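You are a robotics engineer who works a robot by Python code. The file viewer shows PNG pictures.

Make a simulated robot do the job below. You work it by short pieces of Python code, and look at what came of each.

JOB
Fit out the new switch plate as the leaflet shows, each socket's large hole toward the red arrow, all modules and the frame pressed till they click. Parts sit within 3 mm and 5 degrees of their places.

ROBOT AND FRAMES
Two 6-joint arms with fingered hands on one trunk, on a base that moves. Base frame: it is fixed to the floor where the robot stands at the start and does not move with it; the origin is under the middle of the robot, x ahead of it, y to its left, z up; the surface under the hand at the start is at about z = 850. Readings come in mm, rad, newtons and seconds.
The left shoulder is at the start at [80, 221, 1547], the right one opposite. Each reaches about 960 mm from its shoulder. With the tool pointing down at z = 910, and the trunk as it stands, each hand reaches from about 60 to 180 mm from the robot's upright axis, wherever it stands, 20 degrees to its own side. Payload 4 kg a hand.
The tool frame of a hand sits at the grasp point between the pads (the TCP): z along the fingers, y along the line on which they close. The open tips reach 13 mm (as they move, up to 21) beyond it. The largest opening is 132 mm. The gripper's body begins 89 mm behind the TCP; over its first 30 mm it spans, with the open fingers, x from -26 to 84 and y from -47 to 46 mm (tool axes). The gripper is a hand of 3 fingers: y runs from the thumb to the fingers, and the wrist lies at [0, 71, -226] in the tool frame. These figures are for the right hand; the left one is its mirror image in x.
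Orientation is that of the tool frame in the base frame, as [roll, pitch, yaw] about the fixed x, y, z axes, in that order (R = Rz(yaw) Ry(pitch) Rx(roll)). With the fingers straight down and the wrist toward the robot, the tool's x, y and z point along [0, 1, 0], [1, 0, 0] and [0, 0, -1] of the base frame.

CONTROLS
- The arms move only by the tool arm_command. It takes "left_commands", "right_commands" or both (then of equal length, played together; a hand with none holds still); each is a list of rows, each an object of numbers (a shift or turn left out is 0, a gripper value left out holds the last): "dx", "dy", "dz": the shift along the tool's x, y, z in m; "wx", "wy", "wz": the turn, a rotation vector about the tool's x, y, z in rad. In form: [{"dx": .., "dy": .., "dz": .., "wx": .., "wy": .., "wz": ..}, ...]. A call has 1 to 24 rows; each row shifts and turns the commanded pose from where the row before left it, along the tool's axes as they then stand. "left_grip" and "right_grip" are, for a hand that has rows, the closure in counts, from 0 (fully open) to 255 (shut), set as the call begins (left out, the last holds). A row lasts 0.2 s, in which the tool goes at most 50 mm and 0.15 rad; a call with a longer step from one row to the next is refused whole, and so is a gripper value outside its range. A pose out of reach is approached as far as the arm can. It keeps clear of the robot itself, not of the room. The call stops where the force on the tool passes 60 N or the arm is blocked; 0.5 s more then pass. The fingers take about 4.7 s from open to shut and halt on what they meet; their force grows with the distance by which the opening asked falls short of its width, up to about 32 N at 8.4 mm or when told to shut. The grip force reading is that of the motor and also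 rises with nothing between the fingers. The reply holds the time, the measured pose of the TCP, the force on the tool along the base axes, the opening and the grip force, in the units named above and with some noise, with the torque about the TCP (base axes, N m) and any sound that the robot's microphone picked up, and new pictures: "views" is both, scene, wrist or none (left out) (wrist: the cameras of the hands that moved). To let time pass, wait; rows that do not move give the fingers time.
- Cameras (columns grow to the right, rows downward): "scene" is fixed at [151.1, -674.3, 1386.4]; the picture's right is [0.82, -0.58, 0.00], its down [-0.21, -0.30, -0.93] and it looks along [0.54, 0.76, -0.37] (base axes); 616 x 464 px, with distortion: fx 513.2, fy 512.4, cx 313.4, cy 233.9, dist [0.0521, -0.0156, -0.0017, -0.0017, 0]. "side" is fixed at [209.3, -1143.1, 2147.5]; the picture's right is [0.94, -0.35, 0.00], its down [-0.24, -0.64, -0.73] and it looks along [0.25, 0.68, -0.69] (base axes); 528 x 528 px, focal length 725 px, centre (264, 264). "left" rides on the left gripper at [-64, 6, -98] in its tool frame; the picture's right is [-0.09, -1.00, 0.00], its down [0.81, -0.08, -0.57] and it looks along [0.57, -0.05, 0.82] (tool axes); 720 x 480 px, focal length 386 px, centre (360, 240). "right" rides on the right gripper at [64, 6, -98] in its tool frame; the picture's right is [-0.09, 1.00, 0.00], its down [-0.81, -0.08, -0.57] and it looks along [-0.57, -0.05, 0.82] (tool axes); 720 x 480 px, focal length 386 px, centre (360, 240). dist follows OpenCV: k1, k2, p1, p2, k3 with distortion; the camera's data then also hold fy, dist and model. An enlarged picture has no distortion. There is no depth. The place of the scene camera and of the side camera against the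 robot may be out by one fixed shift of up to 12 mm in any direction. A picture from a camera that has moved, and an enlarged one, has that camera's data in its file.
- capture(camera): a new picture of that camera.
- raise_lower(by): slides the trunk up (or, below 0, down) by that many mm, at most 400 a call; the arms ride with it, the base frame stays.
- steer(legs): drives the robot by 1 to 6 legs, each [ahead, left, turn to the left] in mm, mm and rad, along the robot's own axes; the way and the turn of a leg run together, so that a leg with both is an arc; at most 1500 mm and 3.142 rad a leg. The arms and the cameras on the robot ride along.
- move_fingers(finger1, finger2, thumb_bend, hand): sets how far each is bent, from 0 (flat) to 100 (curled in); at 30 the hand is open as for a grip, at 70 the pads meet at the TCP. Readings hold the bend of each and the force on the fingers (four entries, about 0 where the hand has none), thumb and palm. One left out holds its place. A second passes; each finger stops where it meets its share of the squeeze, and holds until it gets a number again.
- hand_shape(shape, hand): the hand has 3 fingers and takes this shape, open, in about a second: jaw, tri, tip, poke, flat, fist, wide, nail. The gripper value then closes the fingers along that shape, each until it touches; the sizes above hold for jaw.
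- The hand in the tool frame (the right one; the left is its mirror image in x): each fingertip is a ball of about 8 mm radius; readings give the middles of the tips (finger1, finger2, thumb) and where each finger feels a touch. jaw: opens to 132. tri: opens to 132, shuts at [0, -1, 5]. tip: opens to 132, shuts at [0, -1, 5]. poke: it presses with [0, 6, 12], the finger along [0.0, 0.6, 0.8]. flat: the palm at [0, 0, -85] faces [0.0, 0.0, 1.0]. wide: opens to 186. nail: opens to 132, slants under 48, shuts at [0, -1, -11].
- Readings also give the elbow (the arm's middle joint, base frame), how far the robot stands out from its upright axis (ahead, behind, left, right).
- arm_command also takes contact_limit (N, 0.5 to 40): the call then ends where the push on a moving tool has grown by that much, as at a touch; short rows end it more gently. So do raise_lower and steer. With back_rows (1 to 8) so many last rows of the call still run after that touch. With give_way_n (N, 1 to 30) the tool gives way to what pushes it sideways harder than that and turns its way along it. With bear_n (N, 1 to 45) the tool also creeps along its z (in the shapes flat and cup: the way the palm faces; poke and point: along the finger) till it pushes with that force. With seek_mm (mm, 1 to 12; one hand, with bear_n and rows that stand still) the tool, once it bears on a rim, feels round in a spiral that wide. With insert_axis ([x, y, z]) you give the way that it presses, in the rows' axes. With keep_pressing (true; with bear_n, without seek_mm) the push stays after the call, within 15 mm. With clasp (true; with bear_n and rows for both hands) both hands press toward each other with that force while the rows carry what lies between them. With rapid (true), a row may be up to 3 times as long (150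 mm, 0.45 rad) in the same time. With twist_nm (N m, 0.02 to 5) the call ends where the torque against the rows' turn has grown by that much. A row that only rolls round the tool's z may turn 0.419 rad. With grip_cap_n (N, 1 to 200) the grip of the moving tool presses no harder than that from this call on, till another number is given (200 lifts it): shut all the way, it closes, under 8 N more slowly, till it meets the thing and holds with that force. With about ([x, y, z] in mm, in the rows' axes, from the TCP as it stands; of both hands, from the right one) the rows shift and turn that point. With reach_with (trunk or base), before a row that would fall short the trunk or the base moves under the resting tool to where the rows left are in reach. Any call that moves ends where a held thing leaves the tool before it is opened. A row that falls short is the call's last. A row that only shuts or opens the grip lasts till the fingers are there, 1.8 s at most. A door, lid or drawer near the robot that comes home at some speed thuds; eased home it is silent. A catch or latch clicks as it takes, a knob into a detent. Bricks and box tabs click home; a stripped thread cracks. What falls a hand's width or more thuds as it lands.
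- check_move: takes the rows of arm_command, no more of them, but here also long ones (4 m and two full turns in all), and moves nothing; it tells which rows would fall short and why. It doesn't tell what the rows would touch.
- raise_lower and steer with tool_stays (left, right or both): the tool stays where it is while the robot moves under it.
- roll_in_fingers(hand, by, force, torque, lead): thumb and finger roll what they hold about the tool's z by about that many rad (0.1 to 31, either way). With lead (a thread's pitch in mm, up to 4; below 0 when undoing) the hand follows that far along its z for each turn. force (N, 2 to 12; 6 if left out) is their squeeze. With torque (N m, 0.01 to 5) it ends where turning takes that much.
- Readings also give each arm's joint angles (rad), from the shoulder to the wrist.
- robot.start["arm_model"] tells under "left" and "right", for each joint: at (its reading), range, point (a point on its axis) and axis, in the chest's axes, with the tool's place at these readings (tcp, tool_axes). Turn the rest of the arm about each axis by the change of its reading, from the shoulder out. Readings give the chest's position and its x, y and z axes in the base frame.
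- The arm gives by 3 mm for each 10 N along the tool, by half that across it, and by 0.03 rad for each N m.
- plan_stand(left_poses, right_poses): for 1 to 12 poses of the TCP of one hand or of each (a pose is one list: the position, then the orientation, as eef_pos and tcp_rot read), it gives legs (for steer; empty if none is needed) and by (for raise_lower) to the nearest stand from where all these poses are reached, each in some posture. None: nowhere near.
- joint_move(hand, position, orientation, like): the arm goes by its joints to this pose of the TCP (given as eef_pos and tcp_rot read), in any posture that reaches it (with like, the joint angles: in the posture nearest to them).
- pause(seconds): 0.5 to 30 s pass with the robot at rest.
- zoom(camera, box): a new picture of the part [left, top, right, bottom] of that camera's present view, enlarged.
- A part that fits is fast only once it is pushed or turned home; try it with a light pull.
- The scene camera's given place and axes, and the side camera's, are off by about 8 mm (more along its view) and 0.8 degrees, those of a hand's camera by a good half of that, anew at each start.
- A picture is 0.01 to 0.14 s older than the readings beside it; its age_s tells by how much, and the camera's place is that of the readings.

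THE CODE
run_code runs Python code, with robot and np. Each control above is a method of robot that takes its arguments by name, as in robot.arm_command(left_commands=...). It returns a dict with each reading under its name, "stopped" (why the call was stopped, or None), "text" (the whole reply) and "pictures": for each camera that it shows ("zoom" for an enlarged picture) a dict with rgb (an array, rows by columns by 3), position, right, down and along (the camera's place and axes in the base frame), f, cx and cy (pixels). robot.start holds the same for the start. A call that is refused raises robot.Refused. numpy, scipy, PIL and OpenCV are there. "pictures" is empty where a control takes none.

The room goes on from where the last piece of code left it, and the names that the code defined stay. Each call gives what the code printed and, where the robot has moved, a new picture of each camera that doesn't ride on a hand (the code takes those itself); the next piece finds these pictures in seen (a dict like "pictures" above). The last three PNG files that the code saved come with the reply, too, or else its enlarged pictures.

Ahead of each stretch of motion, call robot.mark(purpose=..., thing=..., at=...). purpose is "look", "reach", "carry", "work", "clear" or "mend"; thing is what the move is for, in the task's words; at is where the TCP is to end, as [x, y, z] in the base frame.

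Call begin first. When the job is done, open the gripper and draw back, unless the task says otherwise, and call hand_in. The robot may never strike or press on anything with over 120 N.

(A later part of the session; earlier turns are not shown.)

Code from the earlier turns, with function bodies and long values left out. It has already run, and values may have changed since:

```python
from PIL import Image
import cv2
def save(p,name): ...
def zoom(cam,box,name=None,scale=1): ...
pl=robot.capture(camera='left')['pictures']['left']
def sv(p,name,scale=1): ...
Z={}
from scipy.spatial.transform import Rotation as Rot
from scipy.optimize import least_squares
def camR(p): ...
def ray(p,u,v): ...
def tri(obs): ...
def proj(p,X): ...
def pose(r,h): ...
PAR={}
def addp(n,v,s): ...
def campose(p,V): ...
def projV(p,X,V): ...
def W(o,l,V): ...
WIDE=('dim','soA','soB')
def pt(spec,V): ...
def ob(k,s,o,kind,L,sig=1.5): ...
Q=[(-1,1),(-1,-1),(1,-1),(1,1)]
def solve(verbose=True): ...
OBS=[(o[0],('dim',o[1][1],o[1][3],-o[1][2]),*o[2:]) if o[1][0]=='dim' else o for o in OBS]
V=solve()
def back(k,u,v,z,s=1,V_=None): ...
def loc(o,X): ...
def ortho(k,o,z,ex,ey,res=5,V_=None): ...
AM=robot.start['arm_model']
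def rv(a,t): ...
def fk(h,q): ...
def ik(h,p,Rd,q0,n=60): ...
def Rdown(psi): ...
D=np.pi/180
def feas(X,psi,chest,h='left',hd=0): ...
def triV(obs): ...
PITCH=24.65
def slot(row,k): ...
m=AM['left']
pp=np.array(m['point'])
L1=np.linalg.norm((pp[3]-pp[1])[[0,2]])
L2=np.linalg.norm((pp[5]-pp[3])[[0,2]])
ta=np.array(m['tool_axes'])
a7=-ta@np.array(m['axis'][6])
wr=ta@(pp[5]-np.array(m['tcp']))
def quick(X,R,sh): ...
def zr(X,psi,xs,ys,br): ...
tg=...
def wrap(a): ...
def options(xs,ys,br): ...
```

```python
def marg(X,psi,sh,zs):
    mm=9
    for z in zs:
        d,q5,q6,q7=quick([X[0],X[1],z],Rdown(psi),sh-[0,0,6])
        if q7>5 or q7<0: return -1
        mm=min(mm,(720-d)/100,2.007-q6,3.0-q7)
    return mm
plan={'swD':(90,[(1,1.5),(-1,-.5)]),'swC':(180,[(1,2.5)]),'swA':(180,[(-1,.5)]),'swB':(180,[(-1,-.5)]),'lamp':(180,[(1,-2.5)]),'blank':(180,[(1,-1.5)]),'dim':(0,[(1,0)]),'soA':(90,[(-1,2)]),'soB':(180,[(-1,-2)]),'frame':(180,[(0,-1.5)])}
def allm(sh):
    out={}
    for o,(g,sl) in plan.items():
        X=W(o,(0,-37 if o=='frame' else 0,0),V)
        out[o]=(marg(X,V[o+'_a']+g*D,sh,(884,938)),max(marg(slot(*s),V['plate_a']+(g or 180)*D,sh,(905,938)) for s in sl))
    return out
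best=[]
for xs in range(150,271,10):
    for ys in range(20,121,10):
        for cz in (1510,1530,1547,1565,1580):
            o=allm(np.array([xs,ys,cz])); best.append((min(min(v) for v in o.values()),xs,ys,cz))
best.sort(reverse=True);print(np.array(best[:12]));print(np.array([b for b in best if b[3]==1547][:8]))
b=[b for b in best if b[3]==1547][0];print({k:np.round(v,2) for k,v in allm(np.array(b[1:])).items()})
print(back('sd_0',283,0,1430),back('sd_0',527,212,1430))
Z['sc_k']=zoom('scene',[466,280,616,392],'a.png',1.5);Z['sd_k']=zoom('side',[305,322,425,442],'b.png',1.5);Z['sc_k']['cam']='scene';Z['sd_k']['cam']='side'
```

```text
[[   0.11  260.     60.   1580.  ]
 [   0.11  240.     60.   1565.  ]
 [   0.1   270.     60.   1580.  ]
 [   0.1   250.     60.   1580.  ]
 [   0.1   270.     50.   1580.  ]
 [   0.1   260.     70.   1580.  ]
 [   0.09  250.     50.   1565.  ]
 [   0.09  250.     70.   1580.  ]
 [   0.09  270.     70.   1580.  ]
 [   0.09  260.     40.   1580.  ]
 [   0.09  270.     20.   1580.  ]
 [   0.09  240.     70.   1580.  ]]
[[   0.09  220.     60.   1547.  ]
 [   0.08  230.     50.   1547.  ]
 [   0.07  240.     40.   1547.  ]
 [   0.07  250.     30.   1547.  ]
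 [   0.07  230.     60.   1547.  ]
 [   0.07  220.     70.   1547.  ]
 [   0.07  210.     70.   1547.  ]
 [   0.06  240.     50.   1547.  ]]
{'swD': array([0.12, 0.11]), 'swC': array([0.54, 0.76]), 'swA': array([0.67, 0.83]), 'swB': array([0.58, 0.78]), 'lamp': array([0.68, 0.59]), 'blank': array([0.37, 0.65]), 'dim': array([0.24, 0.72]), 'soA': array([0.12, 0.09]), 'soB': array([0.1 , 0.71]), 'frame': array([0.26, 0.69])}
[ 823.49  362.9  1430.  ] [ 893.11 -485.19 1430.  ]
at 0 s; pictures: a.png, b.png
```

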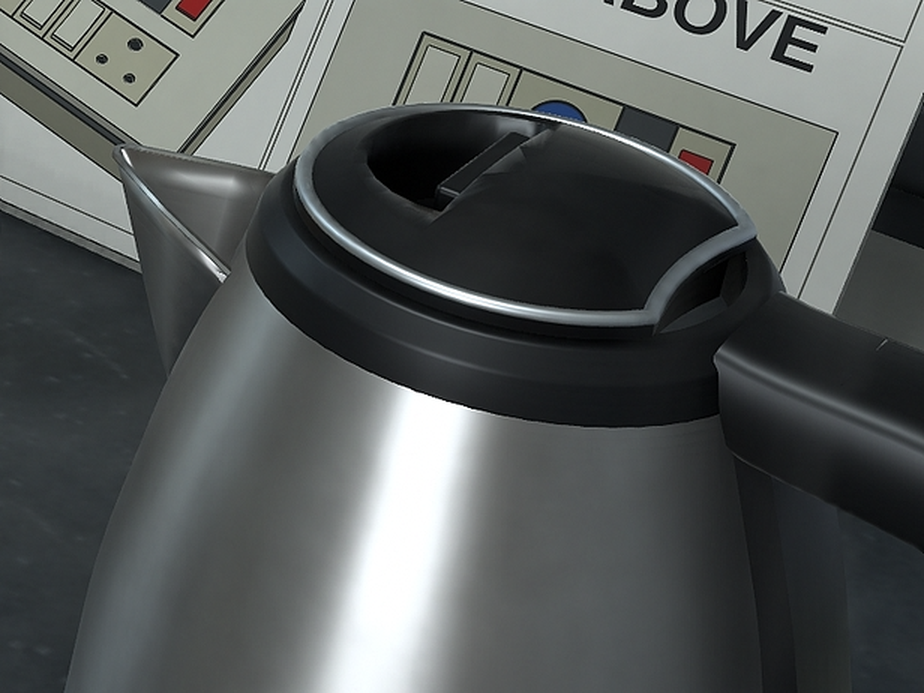

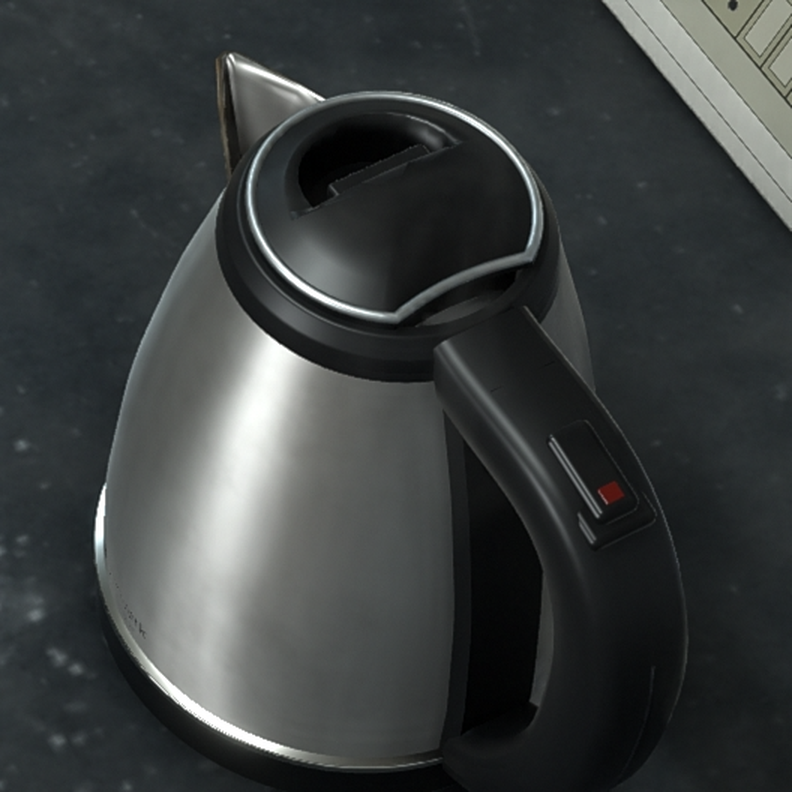

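```python
from scipy.spatial.transform import Slerp
from scipy.interpolate import PchipInterpolator
LAST=robot.start
def cur(): return pose(LAST,'left')
def mkrows(poses,start=None):
    t,R=start or cur(); rows=[]
    for t2,R2 in poses:
        d=R.T@(t2-t)/1000; w=Rot.from_matrix(R.T@R2).as_rotvec()
        rows.append(dict(zip(('dx','dy','dz','wx','wy','wz'),map(float,np.r_[d,w])))); t,R=t2,R2
    return rows
def ease(n,a=.3):
    s=(np.arange(n)+.5)/n; v=np.minimum(1,np.minimum(s,1-s)/a); return np.cumsum(v)/v.sum()
def path(wps,vmax=35,wmax=.14,start=None,nmin=2):
    t0,R0=start or cur(); T=np.array([t0]+[np.array(w[0],float) for w in wps]); Rs=Rot.from_matrix([R0]+[w[1] for w in wps])
    c=np.maximum(np.linalg.norm(np.diff(T,axis=0),axis=1)/vmax,(Rs[:-1].inv()*Rs[1:]).magnitude()/wmax)+1e-6
    u=np.r_[0,np.cumsum(c)]; fp=PchipInterpolator(u,T); fr=Slerp(u,Rs); n=max(nmin,int(np.ceil(u[-1])))
    while True:
        s=np.clip(ease(n,min(.5,2.5/n))*u[-1],0,u[-1]); ps=[(fp(x),fr(x).as_matrix()) for x in s]; rows=mkrows(ps,(t0,R0))
        A=np.array([list(r.values()) for r in rows])
        if np.linalg.norm(A[:,:3],axis=1).max()*1000<=min(49,vmax*1.25) and np.linalg.norm(A[:,3:],axis=1).max()<=min(.149,wmax*1.05): return rows,ps
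        n+=1
def show(r):
    t,R=pose(r,'left'); psi=np.arctan2(R[1,1],R[0,1])
    print('t',r['time_s'],'pos',t,'psi %.2f'%(psi/D%360),'zax',np.round(R[:2,2]/D,2),'F',r['left_ft_force'],'T',r['left_torque'],'gap',r['left_finger_gap'],'gf',r['left_grip_force'],'ff',r['left_finger forces'],'tips',r['left_fingertips'],'stopped',r['stopped'])
    for k in r:
        if k not in robot.start: print('  ',k,':',r[k])
def arm(rows,**kw):
    global LAST
    while rows:
        r=robot.arm_command(left_commands=rows[:24],**kw); rows=rows[24:]; LAST=r
        if r['stopped']: break
    show(r); return r
def sh_now(): return np.array(LAST['chest position'])+np.array(LAST['chest axes']).T@np.array([73.8,220,-6])
psiD=V['swD_a']+90*D
rows,ps=path([([748,243,1015],Rdown(psiD))])
print(len(rows)); print(np.array([quick(t,R,sh_now()) for t,R in ps]).T)
print(robot.check_move(left_commands=rows)['text'])
```

```text
18
[[664.07 666.95 671.6  676.   680.11 683.86 687.23 690.18 692.68 694.72 696.3  697.41 698.06 698.27 698.07 697.5  696.99 696.8 ]
 [ -0.01  -0.05  -0.11  -0.18  -0.24  -0.3   -0.36  -0.41  -0.46  -0.51  -0.55  -0.59  -0.62  -0.64  -0.66  -0.67  -0.67  -0.67]
 [  1.76   1.76   1.75   1.73   1.71   1.67   1.64   1.59   1.54   1.49   1.44   1.38   1.32   1.26   1.2    1.14   1.1    1.09]
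 [  0.03   0.11   0.24   0.37   0.5    0.63   0.75   0.87   0.99   1.1    1.21   1.33   1.44   1.56   1.67   1.79   1.87   1.9 ]]
every row is in reach
left fingertips at the last pose, as now bent (base frame): [[710.0, 307.0, 1011.0], [691.0, 292.0, 1011.0], [793.0, 183.0, 1012.0]]
at 0 s; pictures: scene, side
```

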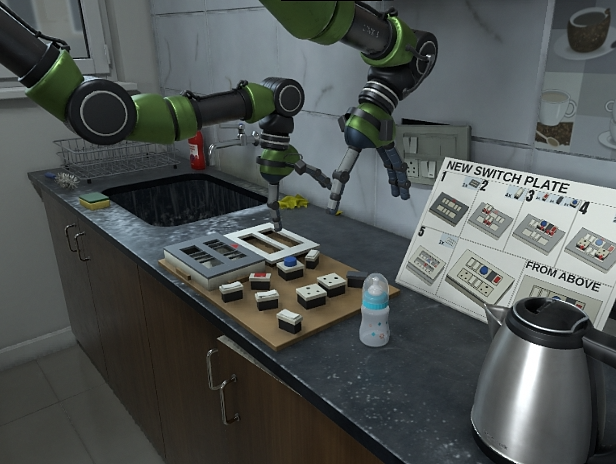

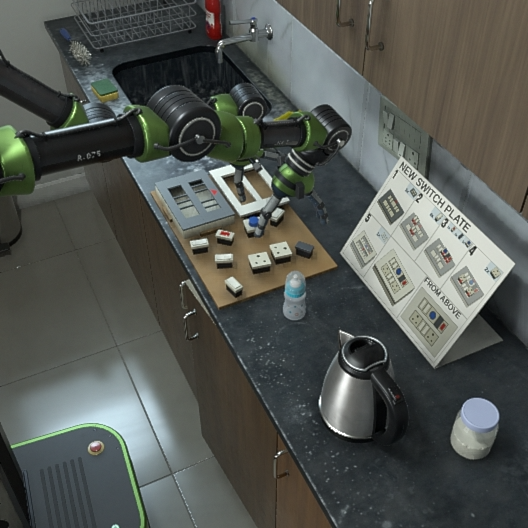

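```python
robot.mark(purpose='reach',thing='switch module',at=[V['swD_x'],V['swD_y'],892])
r=arm(rows,left_grip=175,views='wrist'); print(r['text'])
def camtool(p,r):
    t,R=pose(r,'left'); return R.T@(p['position']-t),Rot.from_matrix(R.T@camR(p)).as_rotvec()*1000
print(camtool(pl,robot.start),camtool(r['pictures']['left'],r))
th=-38*D; b=np.array([220,60])-rv([0,0,1],th)[:2,:2]@[80,220.5]
A=np.array([[np.sin(th),-(1-np.cos(th))],[1-np.cos(th),np.sin(th)]])/th; leg=np.linalg.solve(A,b); print(b,leg)
r=robot.steer(legs=[[float(leg[0]),float(leg[1]),th]],tool_stays='left'); LAST=r; print(r['text']); print(sh_now())
p=robot.capture(camera='left'); print(p['text']); p=p['pictures']['left']; sv(p,'a.png',1.5); print(camtool(p,r))
```

```text
t 4.8 pos [ 746.8  240.7 1015.1] psi 128.31 zax [-0.2  -0.12] F [-0.9, 0.4, -0.1] T [0.0, -0.02, -0.01] gap 41.8 gf 0.0 ff [0.0, 0.0, 0.0, 0.1, 0.0, 0.0] tips [[-11.3, 28.8, 5.1], [11.3, 29.0, 4.6], [-0.3, -29.8, 3.6]] stopped None
   left joints allow a turn about the tool's z of : [0.349, -0.698]
time_s: 4.8
left_eef_pos: [746.8, 240.7, 1015.1]
left_tcp_rot: [3.141, -0.004, -2.473]
left_ft_force: [-0.9, 0.4, -0.1]
left_torque: [0.0, -0.02, -0.01]
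left_finger_gap: 41.8
left_grip_force: 0.0
left_shape: jaw
left_bend: [57.0, 57.0, 57.0]
left_finger forces: [0.0, 0.0, 0.0, 0.1, 0.0, 0.0]
left_fingertips: [[-11.3, 28.8, 5.1], [11.3, 29.0, 4.6], [-0.3, -29.8, 3.6]]
left_joint angles: [0.122, 0.744, 0.0, 0.787, 0.634, -1.196, 1.981]
left_elbow: [359.1, 256.4, 1296.8]
right_eef_pos: [682.8, -51.6, 1119.0]
right_tcp_rot: [-3.135, 0.001, 1.57]
right_ft_force: [0.2, -0.2, -0.6]
right_torque: [-0.01, 0.0, -0.02]
right_finger_gap: 131.7
right_grip_force: 0.3
right_shape: jaw
right_bend: [30.0, 30.0, 30.0]
right_finger forces: [0.1, 0.1, 0.0, 0.1, 0.0, 0.0]
right_fingertips: [[12.2, 74.0, 5.3], [-11.6, 73.9, 5.1], [-0.3, -74.6, 3.6]]
right_joint angles: [-0.246, 1.276, 0.0, 0.031, 0.171, -1.988, 0.262]
right_elbow: [440.4, -129.6, 1476.0]
left joints allow a turn about the tool's z of: [0.349, -0.698]
trunk travel left (down, up): [-799.0, 41.0]
robot x, y, heading: [-1.2, 0.6, 0.003]
stands out: [818.0, 290.0, 361.0, 307.0]
chest position: [6.2, 0.4, 1546.9]
chest axes: [[1.0, 0.0, -0.0041], [0.0, 1.0, -0.0007], [0.0041, 0.0007, 1.0]]
(array([-65.72,   5.42, -98.38]), array([ -457.84,   507.93, -1604.37])) (array([-63.26,   7.24, -99.15]), array([ -459.93,   508.98, -1605.62]))
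[ 21.21 -64.5 ] [ 41.81 -55.09]
time_s: 11.0
left_eef_pos: [747.8, 235.9, 1015.0]
left_tcp_rot: [3.141, -0.008, -2.484]
left_ft_force: [-0.1, -0.2, -0.6]
left_torque: [-0.01, 0.03, 0.02]
left_finger_gap: 41.8
left_grip_force: 0.1
left_shape: jaw
left_bend: [57.0, 57.0, 57.0]
left_finger forces: [0.0, 0.0, 0.0, 0.0, 0.1, 0.0]
left_fingertips: [[-11.3, 28.8, 5.1], [11.3, 29.0, 4.6], [-0.3, -29.8, 3.6]]
left_joint angles: [1.124, 0.433, 0.0, 1.314, 0.684, -1.578, 1.843]
left_elbow: [392.2, 143.1, 1221.0]
right_eef_pos: [521.3, -527.2, 1120.3]
right_tcp_rot: [-3.135, 0.003, 0.898]
right_ft_force: [0.0, 0.5, 0.0]
right_torque: [0.0, -0.01, 0.01]
right_finger_gap: 131.7
right_grip_force: 0.1
right_shape: jaw
right_bend: [30.0, 30.0, 30.0]
right_finger forces: [0.0, 0.0, 0.0, 0.1, 0.0, 0.1]
right_fingertips: [[12.2, 74.0, 5.3], [-11.6, 73.9, 5.1], [-0.3, -74.6, 3.6]]
right_joint angles: [-0.246, 1.276, 0.0, 0.031, 0.171, -1.988, 0.26]
right_elbow: [282.3, -438.9, 1475.3]
trunk travel left (down, up): [-799.0, 41.0]
robot x, y, heading: [20.0, -64.5, -0.676]
stands out: [815.0, 290.0, 779.0, 305.0]
chest position: [25.3, -64.0, 1546.6]
chest axes: [[0.7823, -0.6229, -0.0029], [0.6229, 0.7823, -0.0021], [0.0035, -0.0002, 1.0]]
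[ 220.05   62.14 1539.92]
taken
(array([-64.26,   5.92, -99.01]), array([ -460.  ,   509.11, -1605.18]))
at 11 s; pictures: scene, side, a.png
```

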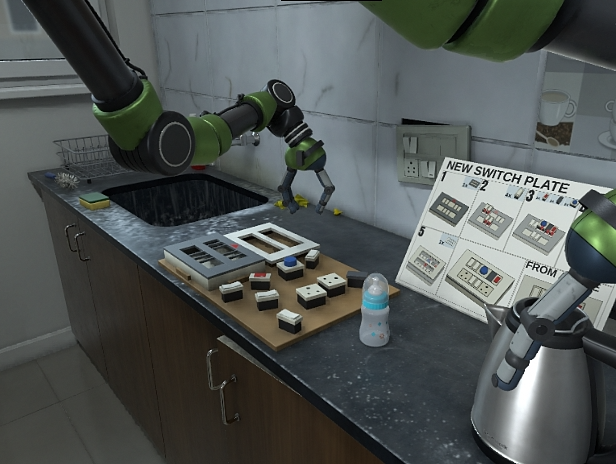

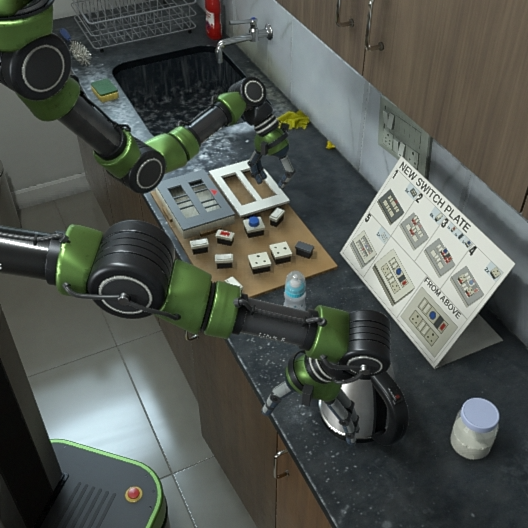

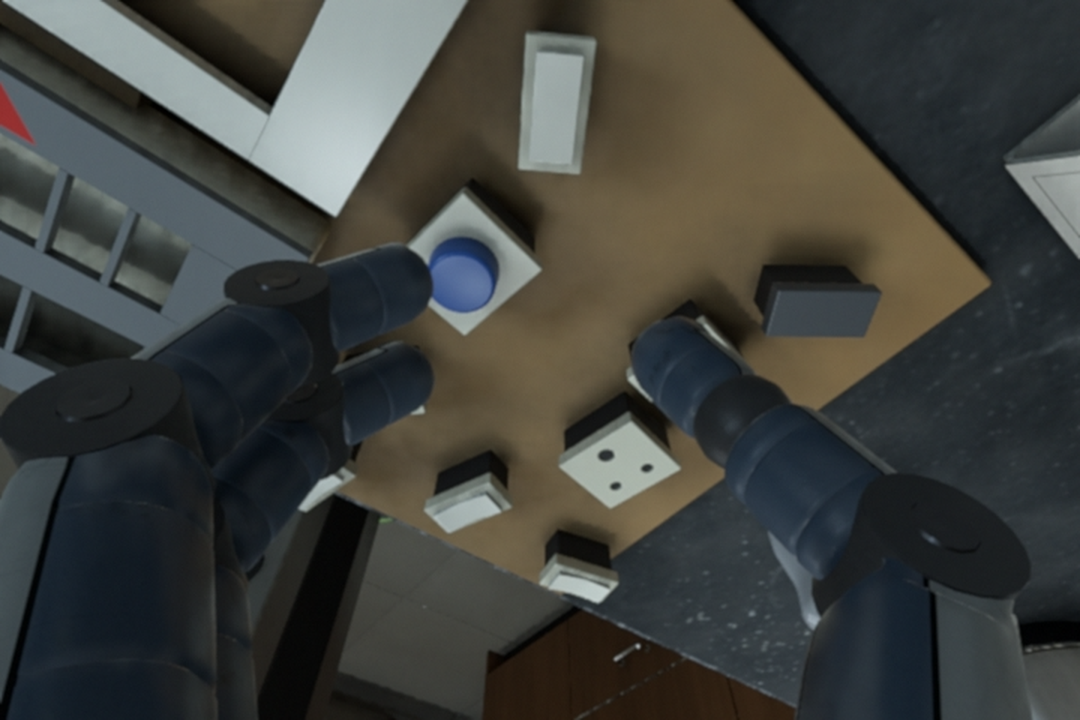

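```python
from scipy.ndimage import map_coordinates,gaussian_filter
MODS=['swA','swB','swC','swD','lamp','blank','dim','soA','soB']
CT=np.array([-64.5,6.3,-98.8]); CR=Rot.from_rotvec(np.array([-459.3,508.7,-1605.])/1000).as_matrix()
def toolcam(p):
    R=camR(p)@CR.T; return np.array(p['position'])-R@CT,R
def opose(o,V): return np.array([V[o+'_x'],V[o+'_y'],V['zb']]),rv([0,0,1],V[o+'_a'])
addp('pitch',24.65,1); V['pitch']=24.65
SLOTS=[(1,2.5,1),(1,1.5,1),(1,0,2),(1,-1.5,1),(1,-2.5,1),(-1,2,2),(-1,.5,1),(-1,-.5,1),(-1,-2,2)]
def rect(cx,cy,a,b,z):
    c=[(cx+sx*a,cy+sy*b,z) for sx,sy in Q]; return [(c[i],c[(i+1)%4]) for i in range(4)]
def edges(o,V):
    if o=='plate':
        E=rect(0,0,V['PW'],V['PL'],V['hp']); g=3*V['pitch']-V['oL']
        for row,k,n in SLOTS: E+=rect(row*V['rowx'],k*V['pitch'],V['ow'],n*V['pitch']/2-g,V['hp'])
    elif o=='frame':
        E=rect(0,0,V['FW'],V['FL'],V['hf'])+rect(V['rowx'],0,V['fw'],V['fL'],V['hf'])+rect(-V['rowx'],0,V['fw'],V['fL'],V['hf'])+rect(0,0,V['FW'],V['FL'],V['hf']-V['tf'])+rect(V['rowx'],0,V['fw'],V['fL'],V['hf']-V['tf'])+rect(-V['rowx'],0,V['fw'],V['fL'],V['hf']-V['tf'])
    else:
        w='2' if o in WIDE else ''
        E=rect(0,0,V['mL'],V['mW'+w],V['hm'])+rect(0,0,V['mL'],V['mW'+w],V['hm']-V['hfl'])+rect(0,0,V['bL'],V['bW'+w],0)
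        E+=[((sx*V['bL'],sy*V['bW'+w],0),(sx*V['bL'],sy*V['bW'+w],V['hm']-V['hfl'])) for sx,sy in Q]
    return np.array(E,float)
def boxes(o,V):
    B=lambda cx,cy,a,b,z0,z1:((cx-a,cy-b,z0),(cx+a,cy+b,z1))
    if o=='plate': return [B(0,0,V['PW'],V['PL'],0,V['hp'])]
    if o=='frame':
        z=(V['hf']-V['tf'],V['hf']); e=V['rowx']+V['fw']
        return [B(0,0,V['rowx']-V['fw'],V['FL'],*z)]+[B(s*(e+V['FW'])/2,0,(V['FW']-e)/2,V['FL'],*z) for s in(-1,1)]+[B(0,s*(V['fL']+V['FL'])/2,V['FW'],(V['FL']-V['fL'])/2,*z) for s in(-1,1)]
    w='2' if o in WIDE else ''; h=V['hm']
    L=[B(0,0,V['mL'],V['mW'+w],h-V['hfl'],h),B(0,0,V['bL'],V['bW'+w],0,h-V['hfl']+.5)]
    if o[:2]=='sw': L.append(B(0,0,18.7,8.7,h,h+4.7))
    if o=='lamp': L.append(B(0,0,13.5,7.5,h,h+2.5))
    if o=='dim': L.append(B(0,0,14,14,h,h+14.5))
    return L
def handballs(tp,tipl):
    t,R=tp; C=[];Rr=[]
    for i,q in enumerate(np.array(tipl)):
        s=-1 if i==2 else 1; ch=np.array([q,q+[0,s*11,-22],q+[0,s*22,-50],[q[0],s*33,-88]]); rr=np.array([9.5,12.5,16,15])+(1.5 if i==2 else 0)
        for u in np.linspace(0,3,22): C.append([np.interp(u,range(4),ch[:,j]) for j in range(3)]);Rr.append(np.interp(u,range(4),rr))
    return np.array(C)@R.T+t,np.array(Rr)
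def visible(X,c,poses,hand,V):
    vis=np.ones(len(X),bool)
    for o,(t,R) in poses.items():
        x=(X-t)@R; d=(c-t)@R-x
        for lo,hi in boxes(o,V):
            a=(np.array(lo)+.12-x)/d;b=(np.array(hi)-.12-x)/d; t0=np.minimum(a,b).max(1);t1=np.maximum(a,b).min(1); vis&=~((t1>t0)&(t1>0)&(t0<1))
    if hand is not None:
        C,rr=hand; d=c-X;d/=np.linalg.norm(d,axis=1)[:,None]; w=C[None]-X[:,None]; s=np.maximum((w*d[:,None]).sum(2),0)
        vis&=(np.linalg.norm(w-s[...,None]*d[:,None],axis=2)>rr).all(1)
    return vis
MOVED={}
def allposes(V): return {o:MOVED.get(o) or opose(o,V) for o in MODS+['plate','frame']}
def match(p,o,poses,V,rng=1.5,step=2.,thr=2.5):
    E=edges(o,V);t,R=poses[o];c,_=campose(p,V); I=[];Sx=[]
    for i,(a,b) in enumerate(E):
        L=np.linalg.norm(b-a);n=max(2,int((L-4)/step));I+=[i]*n;Sx+=list(np.linspace(2/L,1-2/L,n))
    I=np.array(I);Sx=np.array(Sx);Xl=E[I,0]+(E[I,1]-E[I,0])*Sx[:,None];dl=E[I,1]-E[I,0];dl/=np.linalg.norm(dl,axis=1)[:,None]
    X=Xl@R.T+t;uv=projV(p,X,V);tg_=projV(p,X+dl@R.T,V)-uv;n=np.c_[-tg_[:,1],tg_[:,0]];n/=np.linalg.norm(n,axis=1)[:,None]
    H,Wd=p['rgb'].shape[:2];dep=(X-c)@camR(p)[:,2];ppm=p['f']/dep;mg=rng*ppm+3
    ok=(dep>20)&(uv[:,0]>mg)&(uv[:,0]<Wd-mg)&(uv[:,1]>mg)&(uv[:,1]<H-mg)&visible(X,c,poses,p.get('hand'),V)
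    I,Sx,uv,n,ppm=I[ok],Sx[ok],uv[ok],n[ok],ppm[ok]
    if len(I)==0: return None
    # drop samples with a near parallel model edge
    dd=uv[None]-uv[:,None];dn=np.abs((dd*n[:,None]).sum(2));dt=np.linalg.norm(dd,axis=2)
    lim=np.maximum(rng*1.3*ppm,4)[:,None]
    amb=((I[None]!=I[:,None])&(np.abs(n@n.T)>.95)&(dn<lim)&(dt<lim+step*ppm[:,None])).any(1)
    if 'sm' not in p: p['sm']=gaussian_filter(p['rgb'].astype(np.float32),(.8,.8,0))
    s=np.linspace(-1,1,61);off=s[None]*np.maximum(rng*ppm,2)[:,None];g=0
    for ch in range(3):
        gc=0
        for tt in(-1.5,0,1.5):
            for e in(-.6,.6):
                x=uv[:,0,None]+(off+e)*n[:,0,None]+tt*n[:,1,None]-.5;y=uv[:,1,None]+(off+e)*n[:,1,None]-tt*n[:,0,None]-.5
                gc=gc+np.sign(e)*map_coordinates(p['sm'][...,ch],[y,x],order=1)/3.6
        g=g+gc**2/3
    g=np.sqrt(g);j=(g*np.exp(-s**2*.6)).argmax(1);ar=np.arange(len(j));gm=g[ar,j]
    wg=np.clip(g-.7*gm[:,None],0,None)*(np.abs(off-off[ar,j][:,None])<2.5);o_=(wg*off).sum(1)/(wg.sum(1)+1e-9)
    ok=(gm>thr)&(j>3)&(j<57)&~amb
    if ok.sum()==0: return None
    return dict(p=p,o=o,I=I[ok],S=Sx[ok],uv=(uv+o_[:,None]*n)[ok],n=n[ok],ppm=ppm[ok])
def mres(m,pose_,V,E=None):
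    E=edges(m['o'],V) if E is None else E;I=m['I'];X=(E[I,0]+(E[I,1]-E[I,0])*m['S'][:,None])@pose_[1].T+pose_[0]
    return ((projV(m['p'],X,V)-m['uv'])*m['n']).sum(1)/m['ppm']
def fitpose(pics,o,poses,rngs=(3,1.5,.9),free=(0,1,2,3,4,5),sig=(5,5,5,.1,.1,.1),V_=None):
    V_=V_ or V;poses=dict(poses);t0,R0=poses[o];x=np.zeros(6);cl=np.array([0,0,25.]);free=list(free)
    def mk(y):
        z=np.zeros(6);z[free]=y;R=Rot.from_rotvec(z[3:]).as_matrix()@R0;return t0+R0@cl+z[:3]-R@cl,R
    y=np.zeros(len(free))
    for rg in rngs:
        M=[m for m in (match(p,o,poses,V_,rg,1.5 if o in MODS else 2.5) for p in pics) if m];E=edges(o,V_)
        if not M: return poses[o],None,[]
        res=least_squares(lambda y:np.r_[np.concatenate([mres(m,mk(y),V_,E) for m in M])/.25,y/np.array(sig)[free]],y,loss='cauchy',f_scale=max(1,rg),x_scale=np.array([1,1,1,.03,.03,.03])[free]);y=res.x;poses[o]=mk(y)
    r=res.fun[:-len(free)]*.25
    return poses[o],dict(d=np.round(y*np.array([1,1,1,1/D,1/D,1/D])[free],2),n=len(r),med=round(float(np.median(np.abs(r))),3)),M
def draw(p,poses,objs,name,scale=1.5,M=()):
    im=cv2.resize(p['rgb'],None,fx=scale,fy=scale,interpolation=cv2.INTER_CUBIC);c,_=campose(p,V)
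    for o in objs:
        t,R=poses[o]
        for a,b in edges(o,V):
            X=(a+(b-a)*np.linspace(0,1,max(3,int(np.linalg.norm(b-a)/1.5)))[:,None])@R.T+t;X=X[visible(X,c,poses,p.get('hand'),V)&((X-c)@camR(p)[:,2]>20)]
            if len(X):
                for u,v in projV(p,X,V): cv2.circle(im,(int((u*scale-.5)*16),int((v*scale-.5)*16)),14,(0,255,0),-1,cv2.LINE_AA,4)
    Image.fromarray(im).save(name)
def snap(cam,box=None):
    p=dict(robot.capture(camera=cam)['pictures'][cam] if box is None else robot.zoom(camera=cam,box=[int(b) for b in box])['pictures']['zoom']);p['cam']=cam
    p['hand']=handballs(toolcam(p) if cam=='left' else cur(),LAST['left_fingertips']);return p
def tiles(): return [snap('left',[x,y,x+360,y+240]) for x in(0,360) for y in(0,240)]
T1=tiles();p1=snap('left');PS=allposes(V)
for o in PS:
    PS[o],info,M=fitpose(T1,o,PS,free=(0,1,5));print(o,info)
draw(p1,PS,list(PS),'a.png')
```

```text
swA None
swB {'d': array([-3.24, -2.62, -0.18]), 'n': 141, 'med': 0.159}
swC {'d': array([-3.24, -2.26, -0.27]), 'n': 139, 'med': 0.141}
swD {'d': array([-1.36, -0.97, -0.34]), 'n': 33, 'med': 0.034}
lamp None
blank {'d': array([-1.36,  0.19, -0.54]), 'n': 74, 'med': 0.091}
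dim {'d': array([ 0.06,  0.74, -4.62]), 'n': 35, 'med': 0.218}
soA {'d': array([-3.8 , -2.65, -0.26]), 'n': 223, 'med': 0.107}
soB {'d': array([-2.98, -2.6 , -0.87]), 'n': 15, 'med': 0.075}
plate {'d': array([ 0.24,  0.22, -0.18]), 'n': 86, 'med': 0.019}
frame {'d': array([-0.18, -0.02, -0.04]), 'n': 19, 'med': 0.011}
at 11 s; pictures: a.png
```

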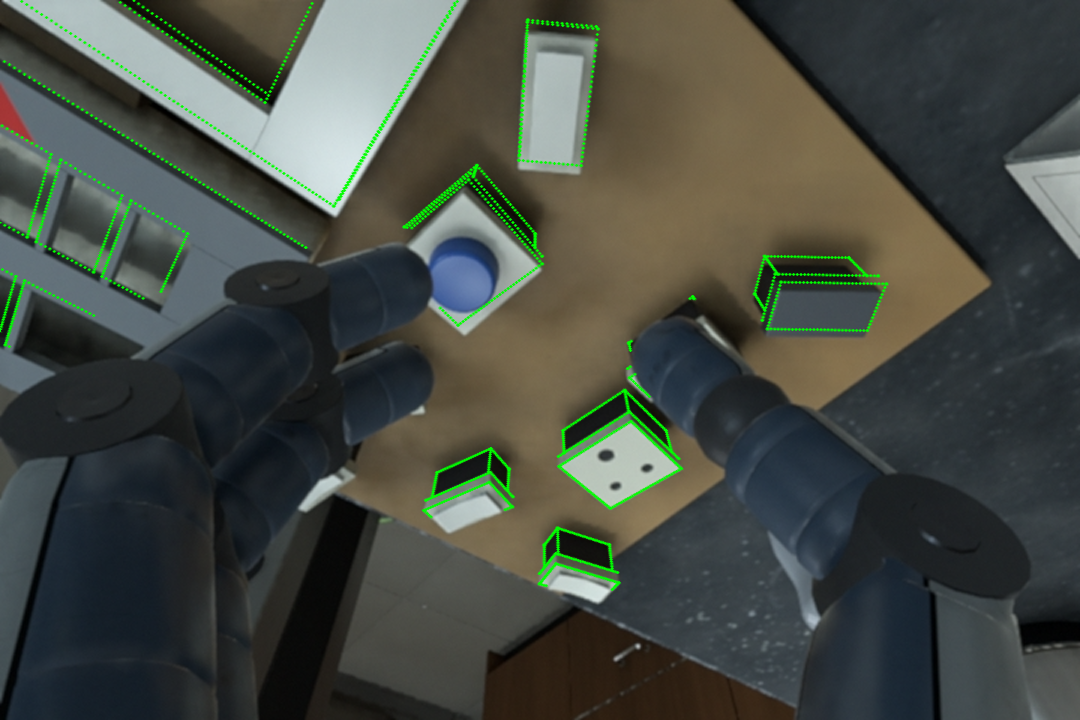

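```python
Z['l_p1']=p1
for p in T1+[p1]: p['st']='s1'
for k in('l_0','l_1','l_2'): Z[k]['st']='s0'; Z[k]['hand']=handballs(toolcam(pl),robot.start['left_fingertips'])
def addst(s,st=.5,sr=.001):
    for i in range(3): addp(f'{s}_t{i}',0,st); addp(f'{s}_r{i}',0,sr); V[f'{s}_t{i}']=0; V[f'{s}_r{i}']=0
addst('s0');addst('s1')
def campose(p,V):
    c=p['cam']
    if 'R' not in p: p['R']=camR(p)
    R=p['R']; dt=np.array([V[f'{c}_t{i}'] for i in range(3)]);dr=np.array([V[f'{c}_r{i}'] for i in range(3)])
    t=np.array(p['position'])+R@dt;R=R@Rot.from_rotvec(dr).as_matrix()
    s=p.get('st')
    if s: t=t+[V[f'{s}_t{i}'] for i in range(3)];R=Rot.from_rotvec([V[f'{s}_r{i}'] for i in range(3)]).as_matrix()@R
    return t,R
for i in range(3): PAR[f'left_t{i}'][2]=4
OBS=[(o[0],o[1],o[2],o[3],o[4]*2) if o[1][0]=='fix' else o for o in OBS]
ob('l_p1',1.5,'swD','t',[(1,1,526,35),(1,-1,596,39),(-1,-1,580,174),(-1,1,519,169)])
ob('l_p1',1.5,'dim','t',[(1,-1,466,191),(-1,-1,541,269),(-1,1,465,334)])
ob('l_p1',1.5,'frame','c',[(-1,-1,334,216)]);ob('l_p1',1.5,'frame',-1,[(-1,-1,269,113)])
ob('l_p1',1.5,'blank','t',[(-1,1,777,289),(1,1,880,291),(1,-1,864,336),(-1,-1,767,336)])
ob('l_p1',1.5,'soA','t',[(1,1,559,466),(-1,1,611,507),(-1,-1,681,468),(1,-1,630,419)])
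V=solve()
def around(cam,X,w):
    p=Z['sc_0' if cam=='scene' else 'sd_0'];u,v=projV(p,X,V)[0];h=w*.75 if cam=='scene' else w
    return snap(cam,[u-w/2,v-h/2,u+w/2,v+h/2])
FX=[around('scene',X,106) for X in([577,387,885],[742,401,880],[570,140,875],[720,170,875])]+[around('side',X,90) for X in([577,387,885],[742,401,880],[590,190,875],[730,160,875])]
PICS=FX+T1+[Z['l_1'],Z['l_2']]
def solve2(rng=1.2,verbose=True,new=None):
    global V,MM
    PSs=allposes(V)
    if new is None: MM=[m for p in PICS for o in PSs if o not in MOVED for m in [match(p,o,PSs,V,rng,3)] if m]
    else: MM=[m for m in MM if not any(m['p'] is p for p in new)]+[m for p in new for o in PSs if o not in MOVED for m in [match(p,o,PSs,V,rng,3)] if m]
    names=list(PAR); x0=np.array([PAR[n][0] for n in names]); mu=np.array([PAR[n][1] for n in names]); sg=np.array([PAR[n][2] for n in names])
    FO=[o for o in OBS if o[1][0]=='fix']
    def f(x):
        V=dict(zip(names,x));E={o:edges(o,V) for o in PSs};P_={o:opose(o,V) for o in PSs}
        r=[mres(m,P_[m['o']],V,E[m['o']])/.3 for m in MM]
        r+=[(projV(Z[o[0]],o[1][1],V)[0]-o[2:4])/o[4] for o in FO]
        r=np.concatenate(r);r=np.sign(r)*np.sqrt(2*(np.sqrt(1+r*r)-1))
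        return np.r_[r,(x-mu)/sg]
    res=least_squares(f,x0,x_scale=np.minimum(sg,5),max_nfev=12)
    sd_=np.sqrt(np.diag(np.linalg.inv(res.jac.T@res.jac)))
    for n,v in zip(names,res.x): PAR[n][0]=v
    V=dict(zip(names,res.x))
    if verbose: print('n',len(res.fun),'med',np.median(np.abs(res.fun))*.3);print('; '.join(f'{n}={v:.3f}±{s:.2g}' for n,v,s in zip(names,res.x,sd_)))
import time;t0=time.time();solve2(1.2,False);solve2(.8);print(time.time()-t0)
draw(p1,allposes(V),list(PS),'a.png');draw(FX[0],allposes(V),list(PS),'b.png',2)
```

```text
rms 0.4894647401641114
scene_t0=-2.169±2.775; scene_r0=0.006±0.001; scene_t1=8.658±1.004; scene_r1=-0.018±0.003; scene_t2=-6.721±4.172; scene_r2=0.010±0.002; side_t0=1.231±4.024; side_r0=-0.011±0.002; side_t1=2.265±2.916; side_r1=0.003±0.002; side_t2=-6.756±6.920; side_r2=0.004±0.002; left_t0=1.063±0.700; left_r0=0.005±0.002; left_t1=-2.276±0.742; left_r1=-0.001±0.002; left_t2=0.942±0.862; left_r2=-0.005±0.003; right_t0=-0.831±1.742; right_r0=0.001±0.007; right_t1=-1.222±1.633; right_r1=-0.001±0.007; right_t2=-0.854±2.098; right_r2=-0.001±0.007; plate_x=575.982±0.872; plate_y=383.505±1.096; plate_a=0.091±0.003; frame_x=740.555±0.784; frame_y=398.023±0.872; frame_a=0.089±0.003; swA_x=538.451±0.882; swA_y=209.206±0.845; swA_a=-0.105±0.009; swB_x=580.566±0.794; swB_y=134.188±0.679; swB_a=-0.274±0.007; swC_x=573.731±0.935; swC_y=37.537±0.790; swC_a=-1.265±0.006; swD_x=767.592±0.513; swD_y=245.725±0.453; swD_a=0.676±0.006; lamp_x=611.095±0.682; lamp_y=217.583±0.675; lamp_a=-0.652±0.009; dim_x=696.141±0.502; dim_y=229.622±0.464; dim_a=1.508±0.005; blank_x=787.280±0.561; blank_y=101.117±0.657; blank_a=-0.825±0.009; soA_x=662.338±0.638; soA_y=95.872±0.602; soA_a=1.487±0.006; soB_x=725.756±0.549; soB_y=111.707±0.577; soB_a=-0.048±0.006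; zb=862.425±0.940; hp=35.299±0.333; hf=23.356±0.269; hm=29.200±0.163; hfl=7.413±0.193; PW=74.305±0.310; PL=110.546±0.492; rowx=31.058±0.136; ow=20.168±0.130; oL=71.813±0.325; FW=74.349±0.299; FL=110.607±0.460; fw=23.317±0.131; fL=73.548±0.326; mL=22.357±0.097; mW=11.653±0.088; mW2=23.904±0.123; bL=19.687±0.123; bW=9.919±0.156; bW2=22.061±0.187; ar_t=70.776±0.355; ar_b=55.253±0.281; ar_w=14.556±0.236; tf=7.764±0.285; pitch=24.650±1.000; s0_t0=0.146±0.482; s0_r0=0.000±0.001; s0_t1=0.031±0.494; s0_r1=-0.000±0.001; s0_t2=-0.210±0.440; s0_r2=-0.000±0.001; s1_t0=0.069±0.484; s1_r0=-0.000±0.001; s1_t1=-0.001±0.484; s1_r1=-0.000±0.001; s1_t2=0.223±0.446; s1_r2=0.000±0.001
('sd_plate', ('plate', 1, -1, -1)) [-2.38  0.63]
n 8217 med 0.057169646827577573
scene_t0=-4.693±2.1; scene_r0=0.008±0.00018; scene_t1=9.759±0.61; scene_r1=-0.016±0.0019; scene_t2=-7.955±4; scene_r2=0.012±0.0008; side_t0=-0.029±2.9; side_r0=-0.008±0.00029; side_t1=6.189±0.91; side_r1=0.003±0.0015; side_t2=-7.251±6.4; side_r2=0.008±0.0014; left_t0=1.301±0.44; left_r0=0.005±0.0009; left_t1=-2.124±0.57; left_r1=-0.004±0.0013; left_t2=0.520±0.76; left_r2=-0.002±0.0018; right_t0=-0.818±1.7; right_r0=0.001±0.0068; right_t1=-1.195±1.6; right_r1=-0.001±0.0066; right_t2=-0.831±2.1; right_r2=-0.001±0.0067; plate_x=575.997±0.76; plate_y=384.768±0.81; plate_a=0.085±0.0021; frame_x=740.813±0.57; frame_y=398.977±0.76; frame_a=0.085±0.0021; swA_x=537.869±0.83; swA_y=209.964±0.51; swA_a=-0.118±0.0039; swB_x=579.749±0.74; swB_y=134.466±0.48; swB_a=-0.284±0.0032; swC_x=572.588±0.85; swC_y=37.719±0.69; swC_a=-1.274±0.0033; swD_x=767.481±0.41; swD_y=246.022±0.4; swD_a=0.670±0.0026; lamp_x=610.590±0.62; lamp_y=218.197±0.42; lamp_a=-0.663±0.0031; dim_x=695.734±0.44; dim_y=230.062±0.38; dim_a=1.504±0.0023; blank_x=786.398±0.44; blank_y=100.678±0.57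; blank_a=-0.837±0.0034; soA_x=661.320±0.56; soA_y=95.831±0.52; soA_a=1.478±0.0024; soB_x=724.898±0.44; soB_y=111.577±0.5; soB_a=-0.060±0.0028; zb=862.615±0.8; hp=35.841±0.13; hf=23.567±0.094; hm=29.347±0.11; hfl=7.311±0.034; PW=74.686±0.26; PL=111.306±0.39; rowx=31.064±0.11; ow=20.445±0.073; oL=72.202±0.25; FW=74.651±0.26; FL=111.392±0.39; fw=23.297±0.081; fL=74.274±0.26; mL=22.520±0.079; mW=11.868±0.045; mW2=24.080±0.085; bL=19.758±0.071; bW=9.918±0.045; bW2=22.185±0.081; ar_t=68.000±20; ar_b=55.000±20; ar_w=15.000±20; tf=7.626±0.034; pitch=24.589±0.087; s0_t0=0.339±0.46; s0_r0=0.001±0.00085; s0_t1=0.024±0.49; s0_r1=0.001±0.00077; s0_t2=-0.389±0.38; s0_r2=0.000±0.00074; s1_t0=0.120±0.48; s1_r0=0.002±0.0008; s1_t1=-0.071±0.48; s1_r1=0.000±0.00082; s1_t2=0.477±0.37; s1_r2=-0.000±0.00073
11.650320291519165
at 11 s; pictures: a.png, b.png
```

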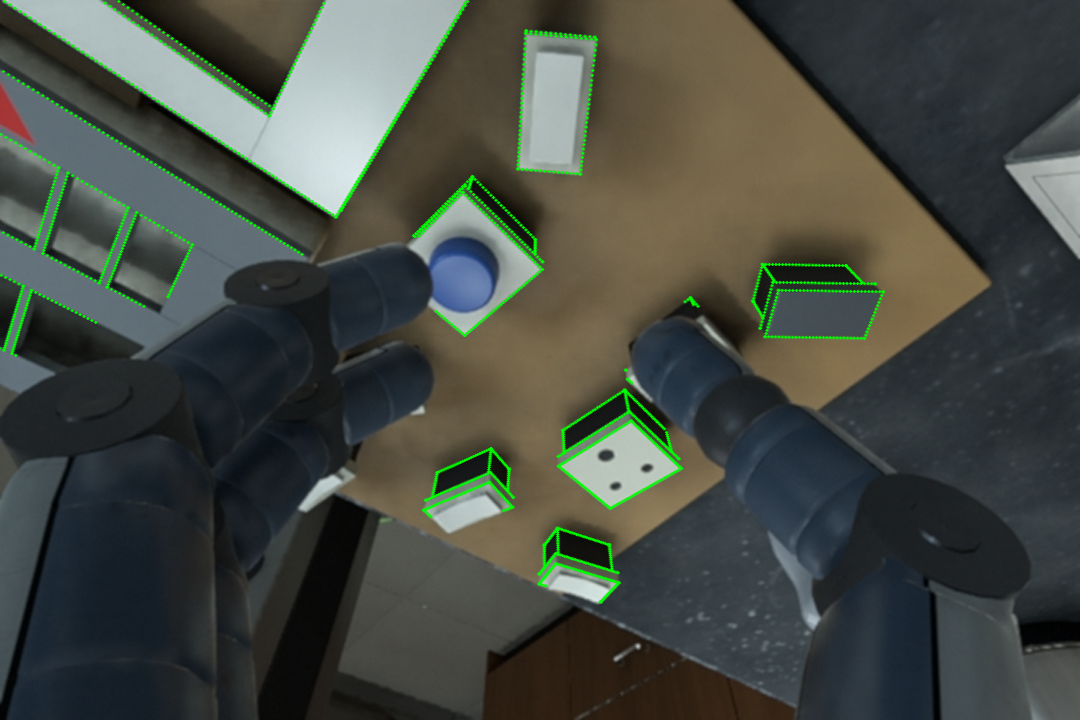

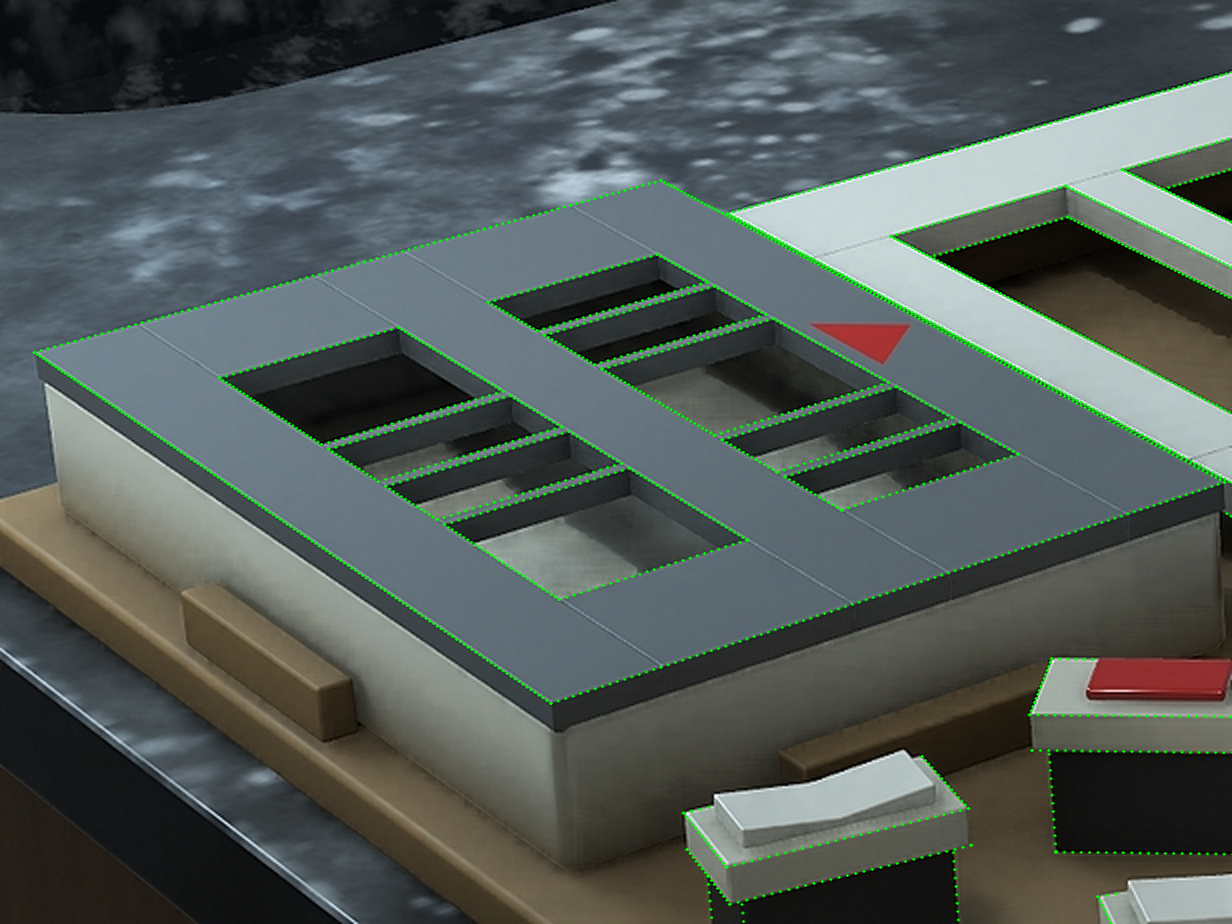

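```python
def cur():
    return toolcam(robot.capture(camera='left')['pictures']['left'])
def go(wps,vmax=35,wmax=.14,nmin=2,**kw):
    rows,ps=path(wps,vmax,wmax,nmin=nmin); q=np.array([quick(t,R,sh_now()) for t,R in ps])
    assert q[:,0].max()<718 and q[:,2].max()<1.99 and q[:,3].max()<2.98 and q[:,3].min()>0,q
    r=arm(rows,**kw); t,R=cur(); print('  rows',len(rows),'cam-tool',t,'err',t-wps[-1][0],Rot.from_matrix(R@wps[-1][1].T).as_rotvec()/D); return r
psiD=V['swD_a']+90*D
r=go([(np.array([V['swD_x'],V['swD_y'],917]),Rdown(psiD))],vmax=25,left_grip=186)
addst('s2')
def station(s):
    T=tiles()
    for p in T: p['st']=s
    return T
T2=station('s2');p2=snap('left');p2['st']='s2'
t,R=cur();a=around('scene',t+[0,0,-10],103);b=around('side',t+[0,0,-10],88)
def drawtips(p,name,scale,objs=(),poses=None):
    draw(p,poses or allposes(V),objs,name,scale);im=np.array(Image.open(name));t,R=cur();c,_=campose(p,V)
    for q,rr in zip(np.array(LAST['left_fingertips'])@R.T+t,(8,8,9)):
        d=q-c;d/=np.linalg.norm(d);e1=np.cross(d,[0,0,1]);e1/=np.linalg.norm(e1);e2=np.cross(d,e1);an=np.linspace(0,2*np.pi,40)[:,None]
        for u,v in projV(p,q+rr*(np.cos(an)*e1+np.sin(an)*e2),V): cv2.circle(im,(int((u*scale-.5)*16),int((v*scale-.5)*16)),14,(255,60,60),-1,cv2.LINE_AA,4)
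    Image.fromarray(im).save(name)
PICS+=T2;solve2(2,False,T2);solve2(.8,True,T2)
drawtips(p2,'a.png',1.5,list(PS));drawtips(a,'b.png',2,['swD']);drawtips(b,'c.png',2,['swD'])
```

```text
t 13.3 pos [768.9 246.2 919.9] psi 128.19 zax [-0.01  0.11] F [-0.3, -0.6, -1.5] T [-0.02, 0.0, 0.03] gap 36.6 gf 0.1 ff [0.0, 0.0, 0.1, 0.0, 0.1, 0.1] tips [[-12.0, 25.8, 4.9], [11.7, 25.8, 5.3], [0.1, -26.9, 4.5]] stopped None
   left joints allow a turn about the tool's z of : [0.524, -1.047]
  rows 6 cam-tool [767.42 245.92 918.13] err [-0.06 -0.1   1.13] [ 0.29  0.31 -0.25]
n 8631 med 0.05800260669290336
scene_t0=-4.469±2; scene_r0=0.008±0.00017; scene_t1=9.685±0.6; scene_r1=-0.016±0.0017; scene_t2=-6.967±3.4; scene_r2=0.012±0.00074; side_t0=0.221±2.7; side_r0=-0.008±0.00028; side_t1=5.980±0.85; side_r1=0.003±0.0013; side_t2=-5.480±5.5; side_r2=0.008±0.0013; left_t0=1.389±0.41; left_r0=0.005±0.0007; left_t1=-2.271±0.54; left_r1=-0.003±0.0012; left_t2=0.435±0.65; left_r2=-0.002±0.0016; right_t0=-0.818±1.7; right_r0=0.001±0.0068; right_t1=-1.195±1.6; right_r1=-0.001±0.0066; right_t2=-0.831±2.1; right_r2=-0.001±0.0067; plate_x=575.994±0.66; plate_y=384.283±0.68; plate_a=0.086±0.0019; frame_x=740.622±0.51; frame_y=398.511±0.63; frame_a=0.085±0.0019; swA_x=537.953±0.71; swA_y=209.667±0.46; swA_a=-0.118±0.0038; swB_x=579.812±0.64; swB_y=134.284±0.45; swB_a=-0.282±0.003; swC_x=572.682±0.74; swC_y=37.637±0.63; swC_a=-1.273±0.0032; swD_x=767.306±0.37; swD_y=245.751±0.35; swD_a=0.669±0.0024; lamp_x=610.580±0.54; lamp_y=217.904±0.37; lamp_a=-0.664±0.0029; dim_x=695.635±0.39; dim_y=229.789±0.33; dim_a=1.504±0.0022; blank_x=786.234±0.41; blank_y=100.586±0.51; blank_a=-0.837±0.0033; soA_x=661.299±0.5; soA_y=95.703±0.47; soA_a=1.478±0.0022; soB_x=724.803±0.41; soB_y=111.462±0.45; soB_a=-0.060±0.0026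; zb=862.873±0.74; hp=35.797±0.12; hf=23.544±0.082; hm=29.330±0.09; hfl=7.336±0.031; PW=74.603±0.22; PL=111.169±0.33; rowx=31.029±0.092; ow=20.423±0.063; oL=72.113±0.22; FW=74.568±0.22; FL=111.254±0.33; fw=23.274±0.069; fL=74.188±0.22; mL=22.492±0.068; mW=11.847±0.039; mW2=24.054±0.072; bL=19.727±0.061; bW=9.896±0.04; bW2=22.152±0.069; ar_t=68.000±20; ar_b=55.000±20; ar_w=15.000±20; tf=7.620±0.03; pitch=24.559±0.074; s0_t0=0.335±0.46; s0_r0=0.001±0.00081; s0_t1=0.024±0.49; s0_r1=0.001±0.00068; s0_t2=-0.349±0.34; s0_r2=0.000±0.00063; s1_t0=-0.286±0.35; s1_r0=0.002±0.00066; s1_t1=-0.405±0.35; s1_r1=0.000±0.00069; s1_t2=0.454±0.31; s1_r2=-0.000±0.00061; s2_t0=0.416±0.36; s2_r0=-0.001±0.00067; s2_t1=0.326±0.35; s2_r1=-0.000±0.00069; s2_t2=-0.009±0.36; s2_r2=0.000±0.00062
at 13 s; pictures: scene, side, a.png, b.png, c.png
```

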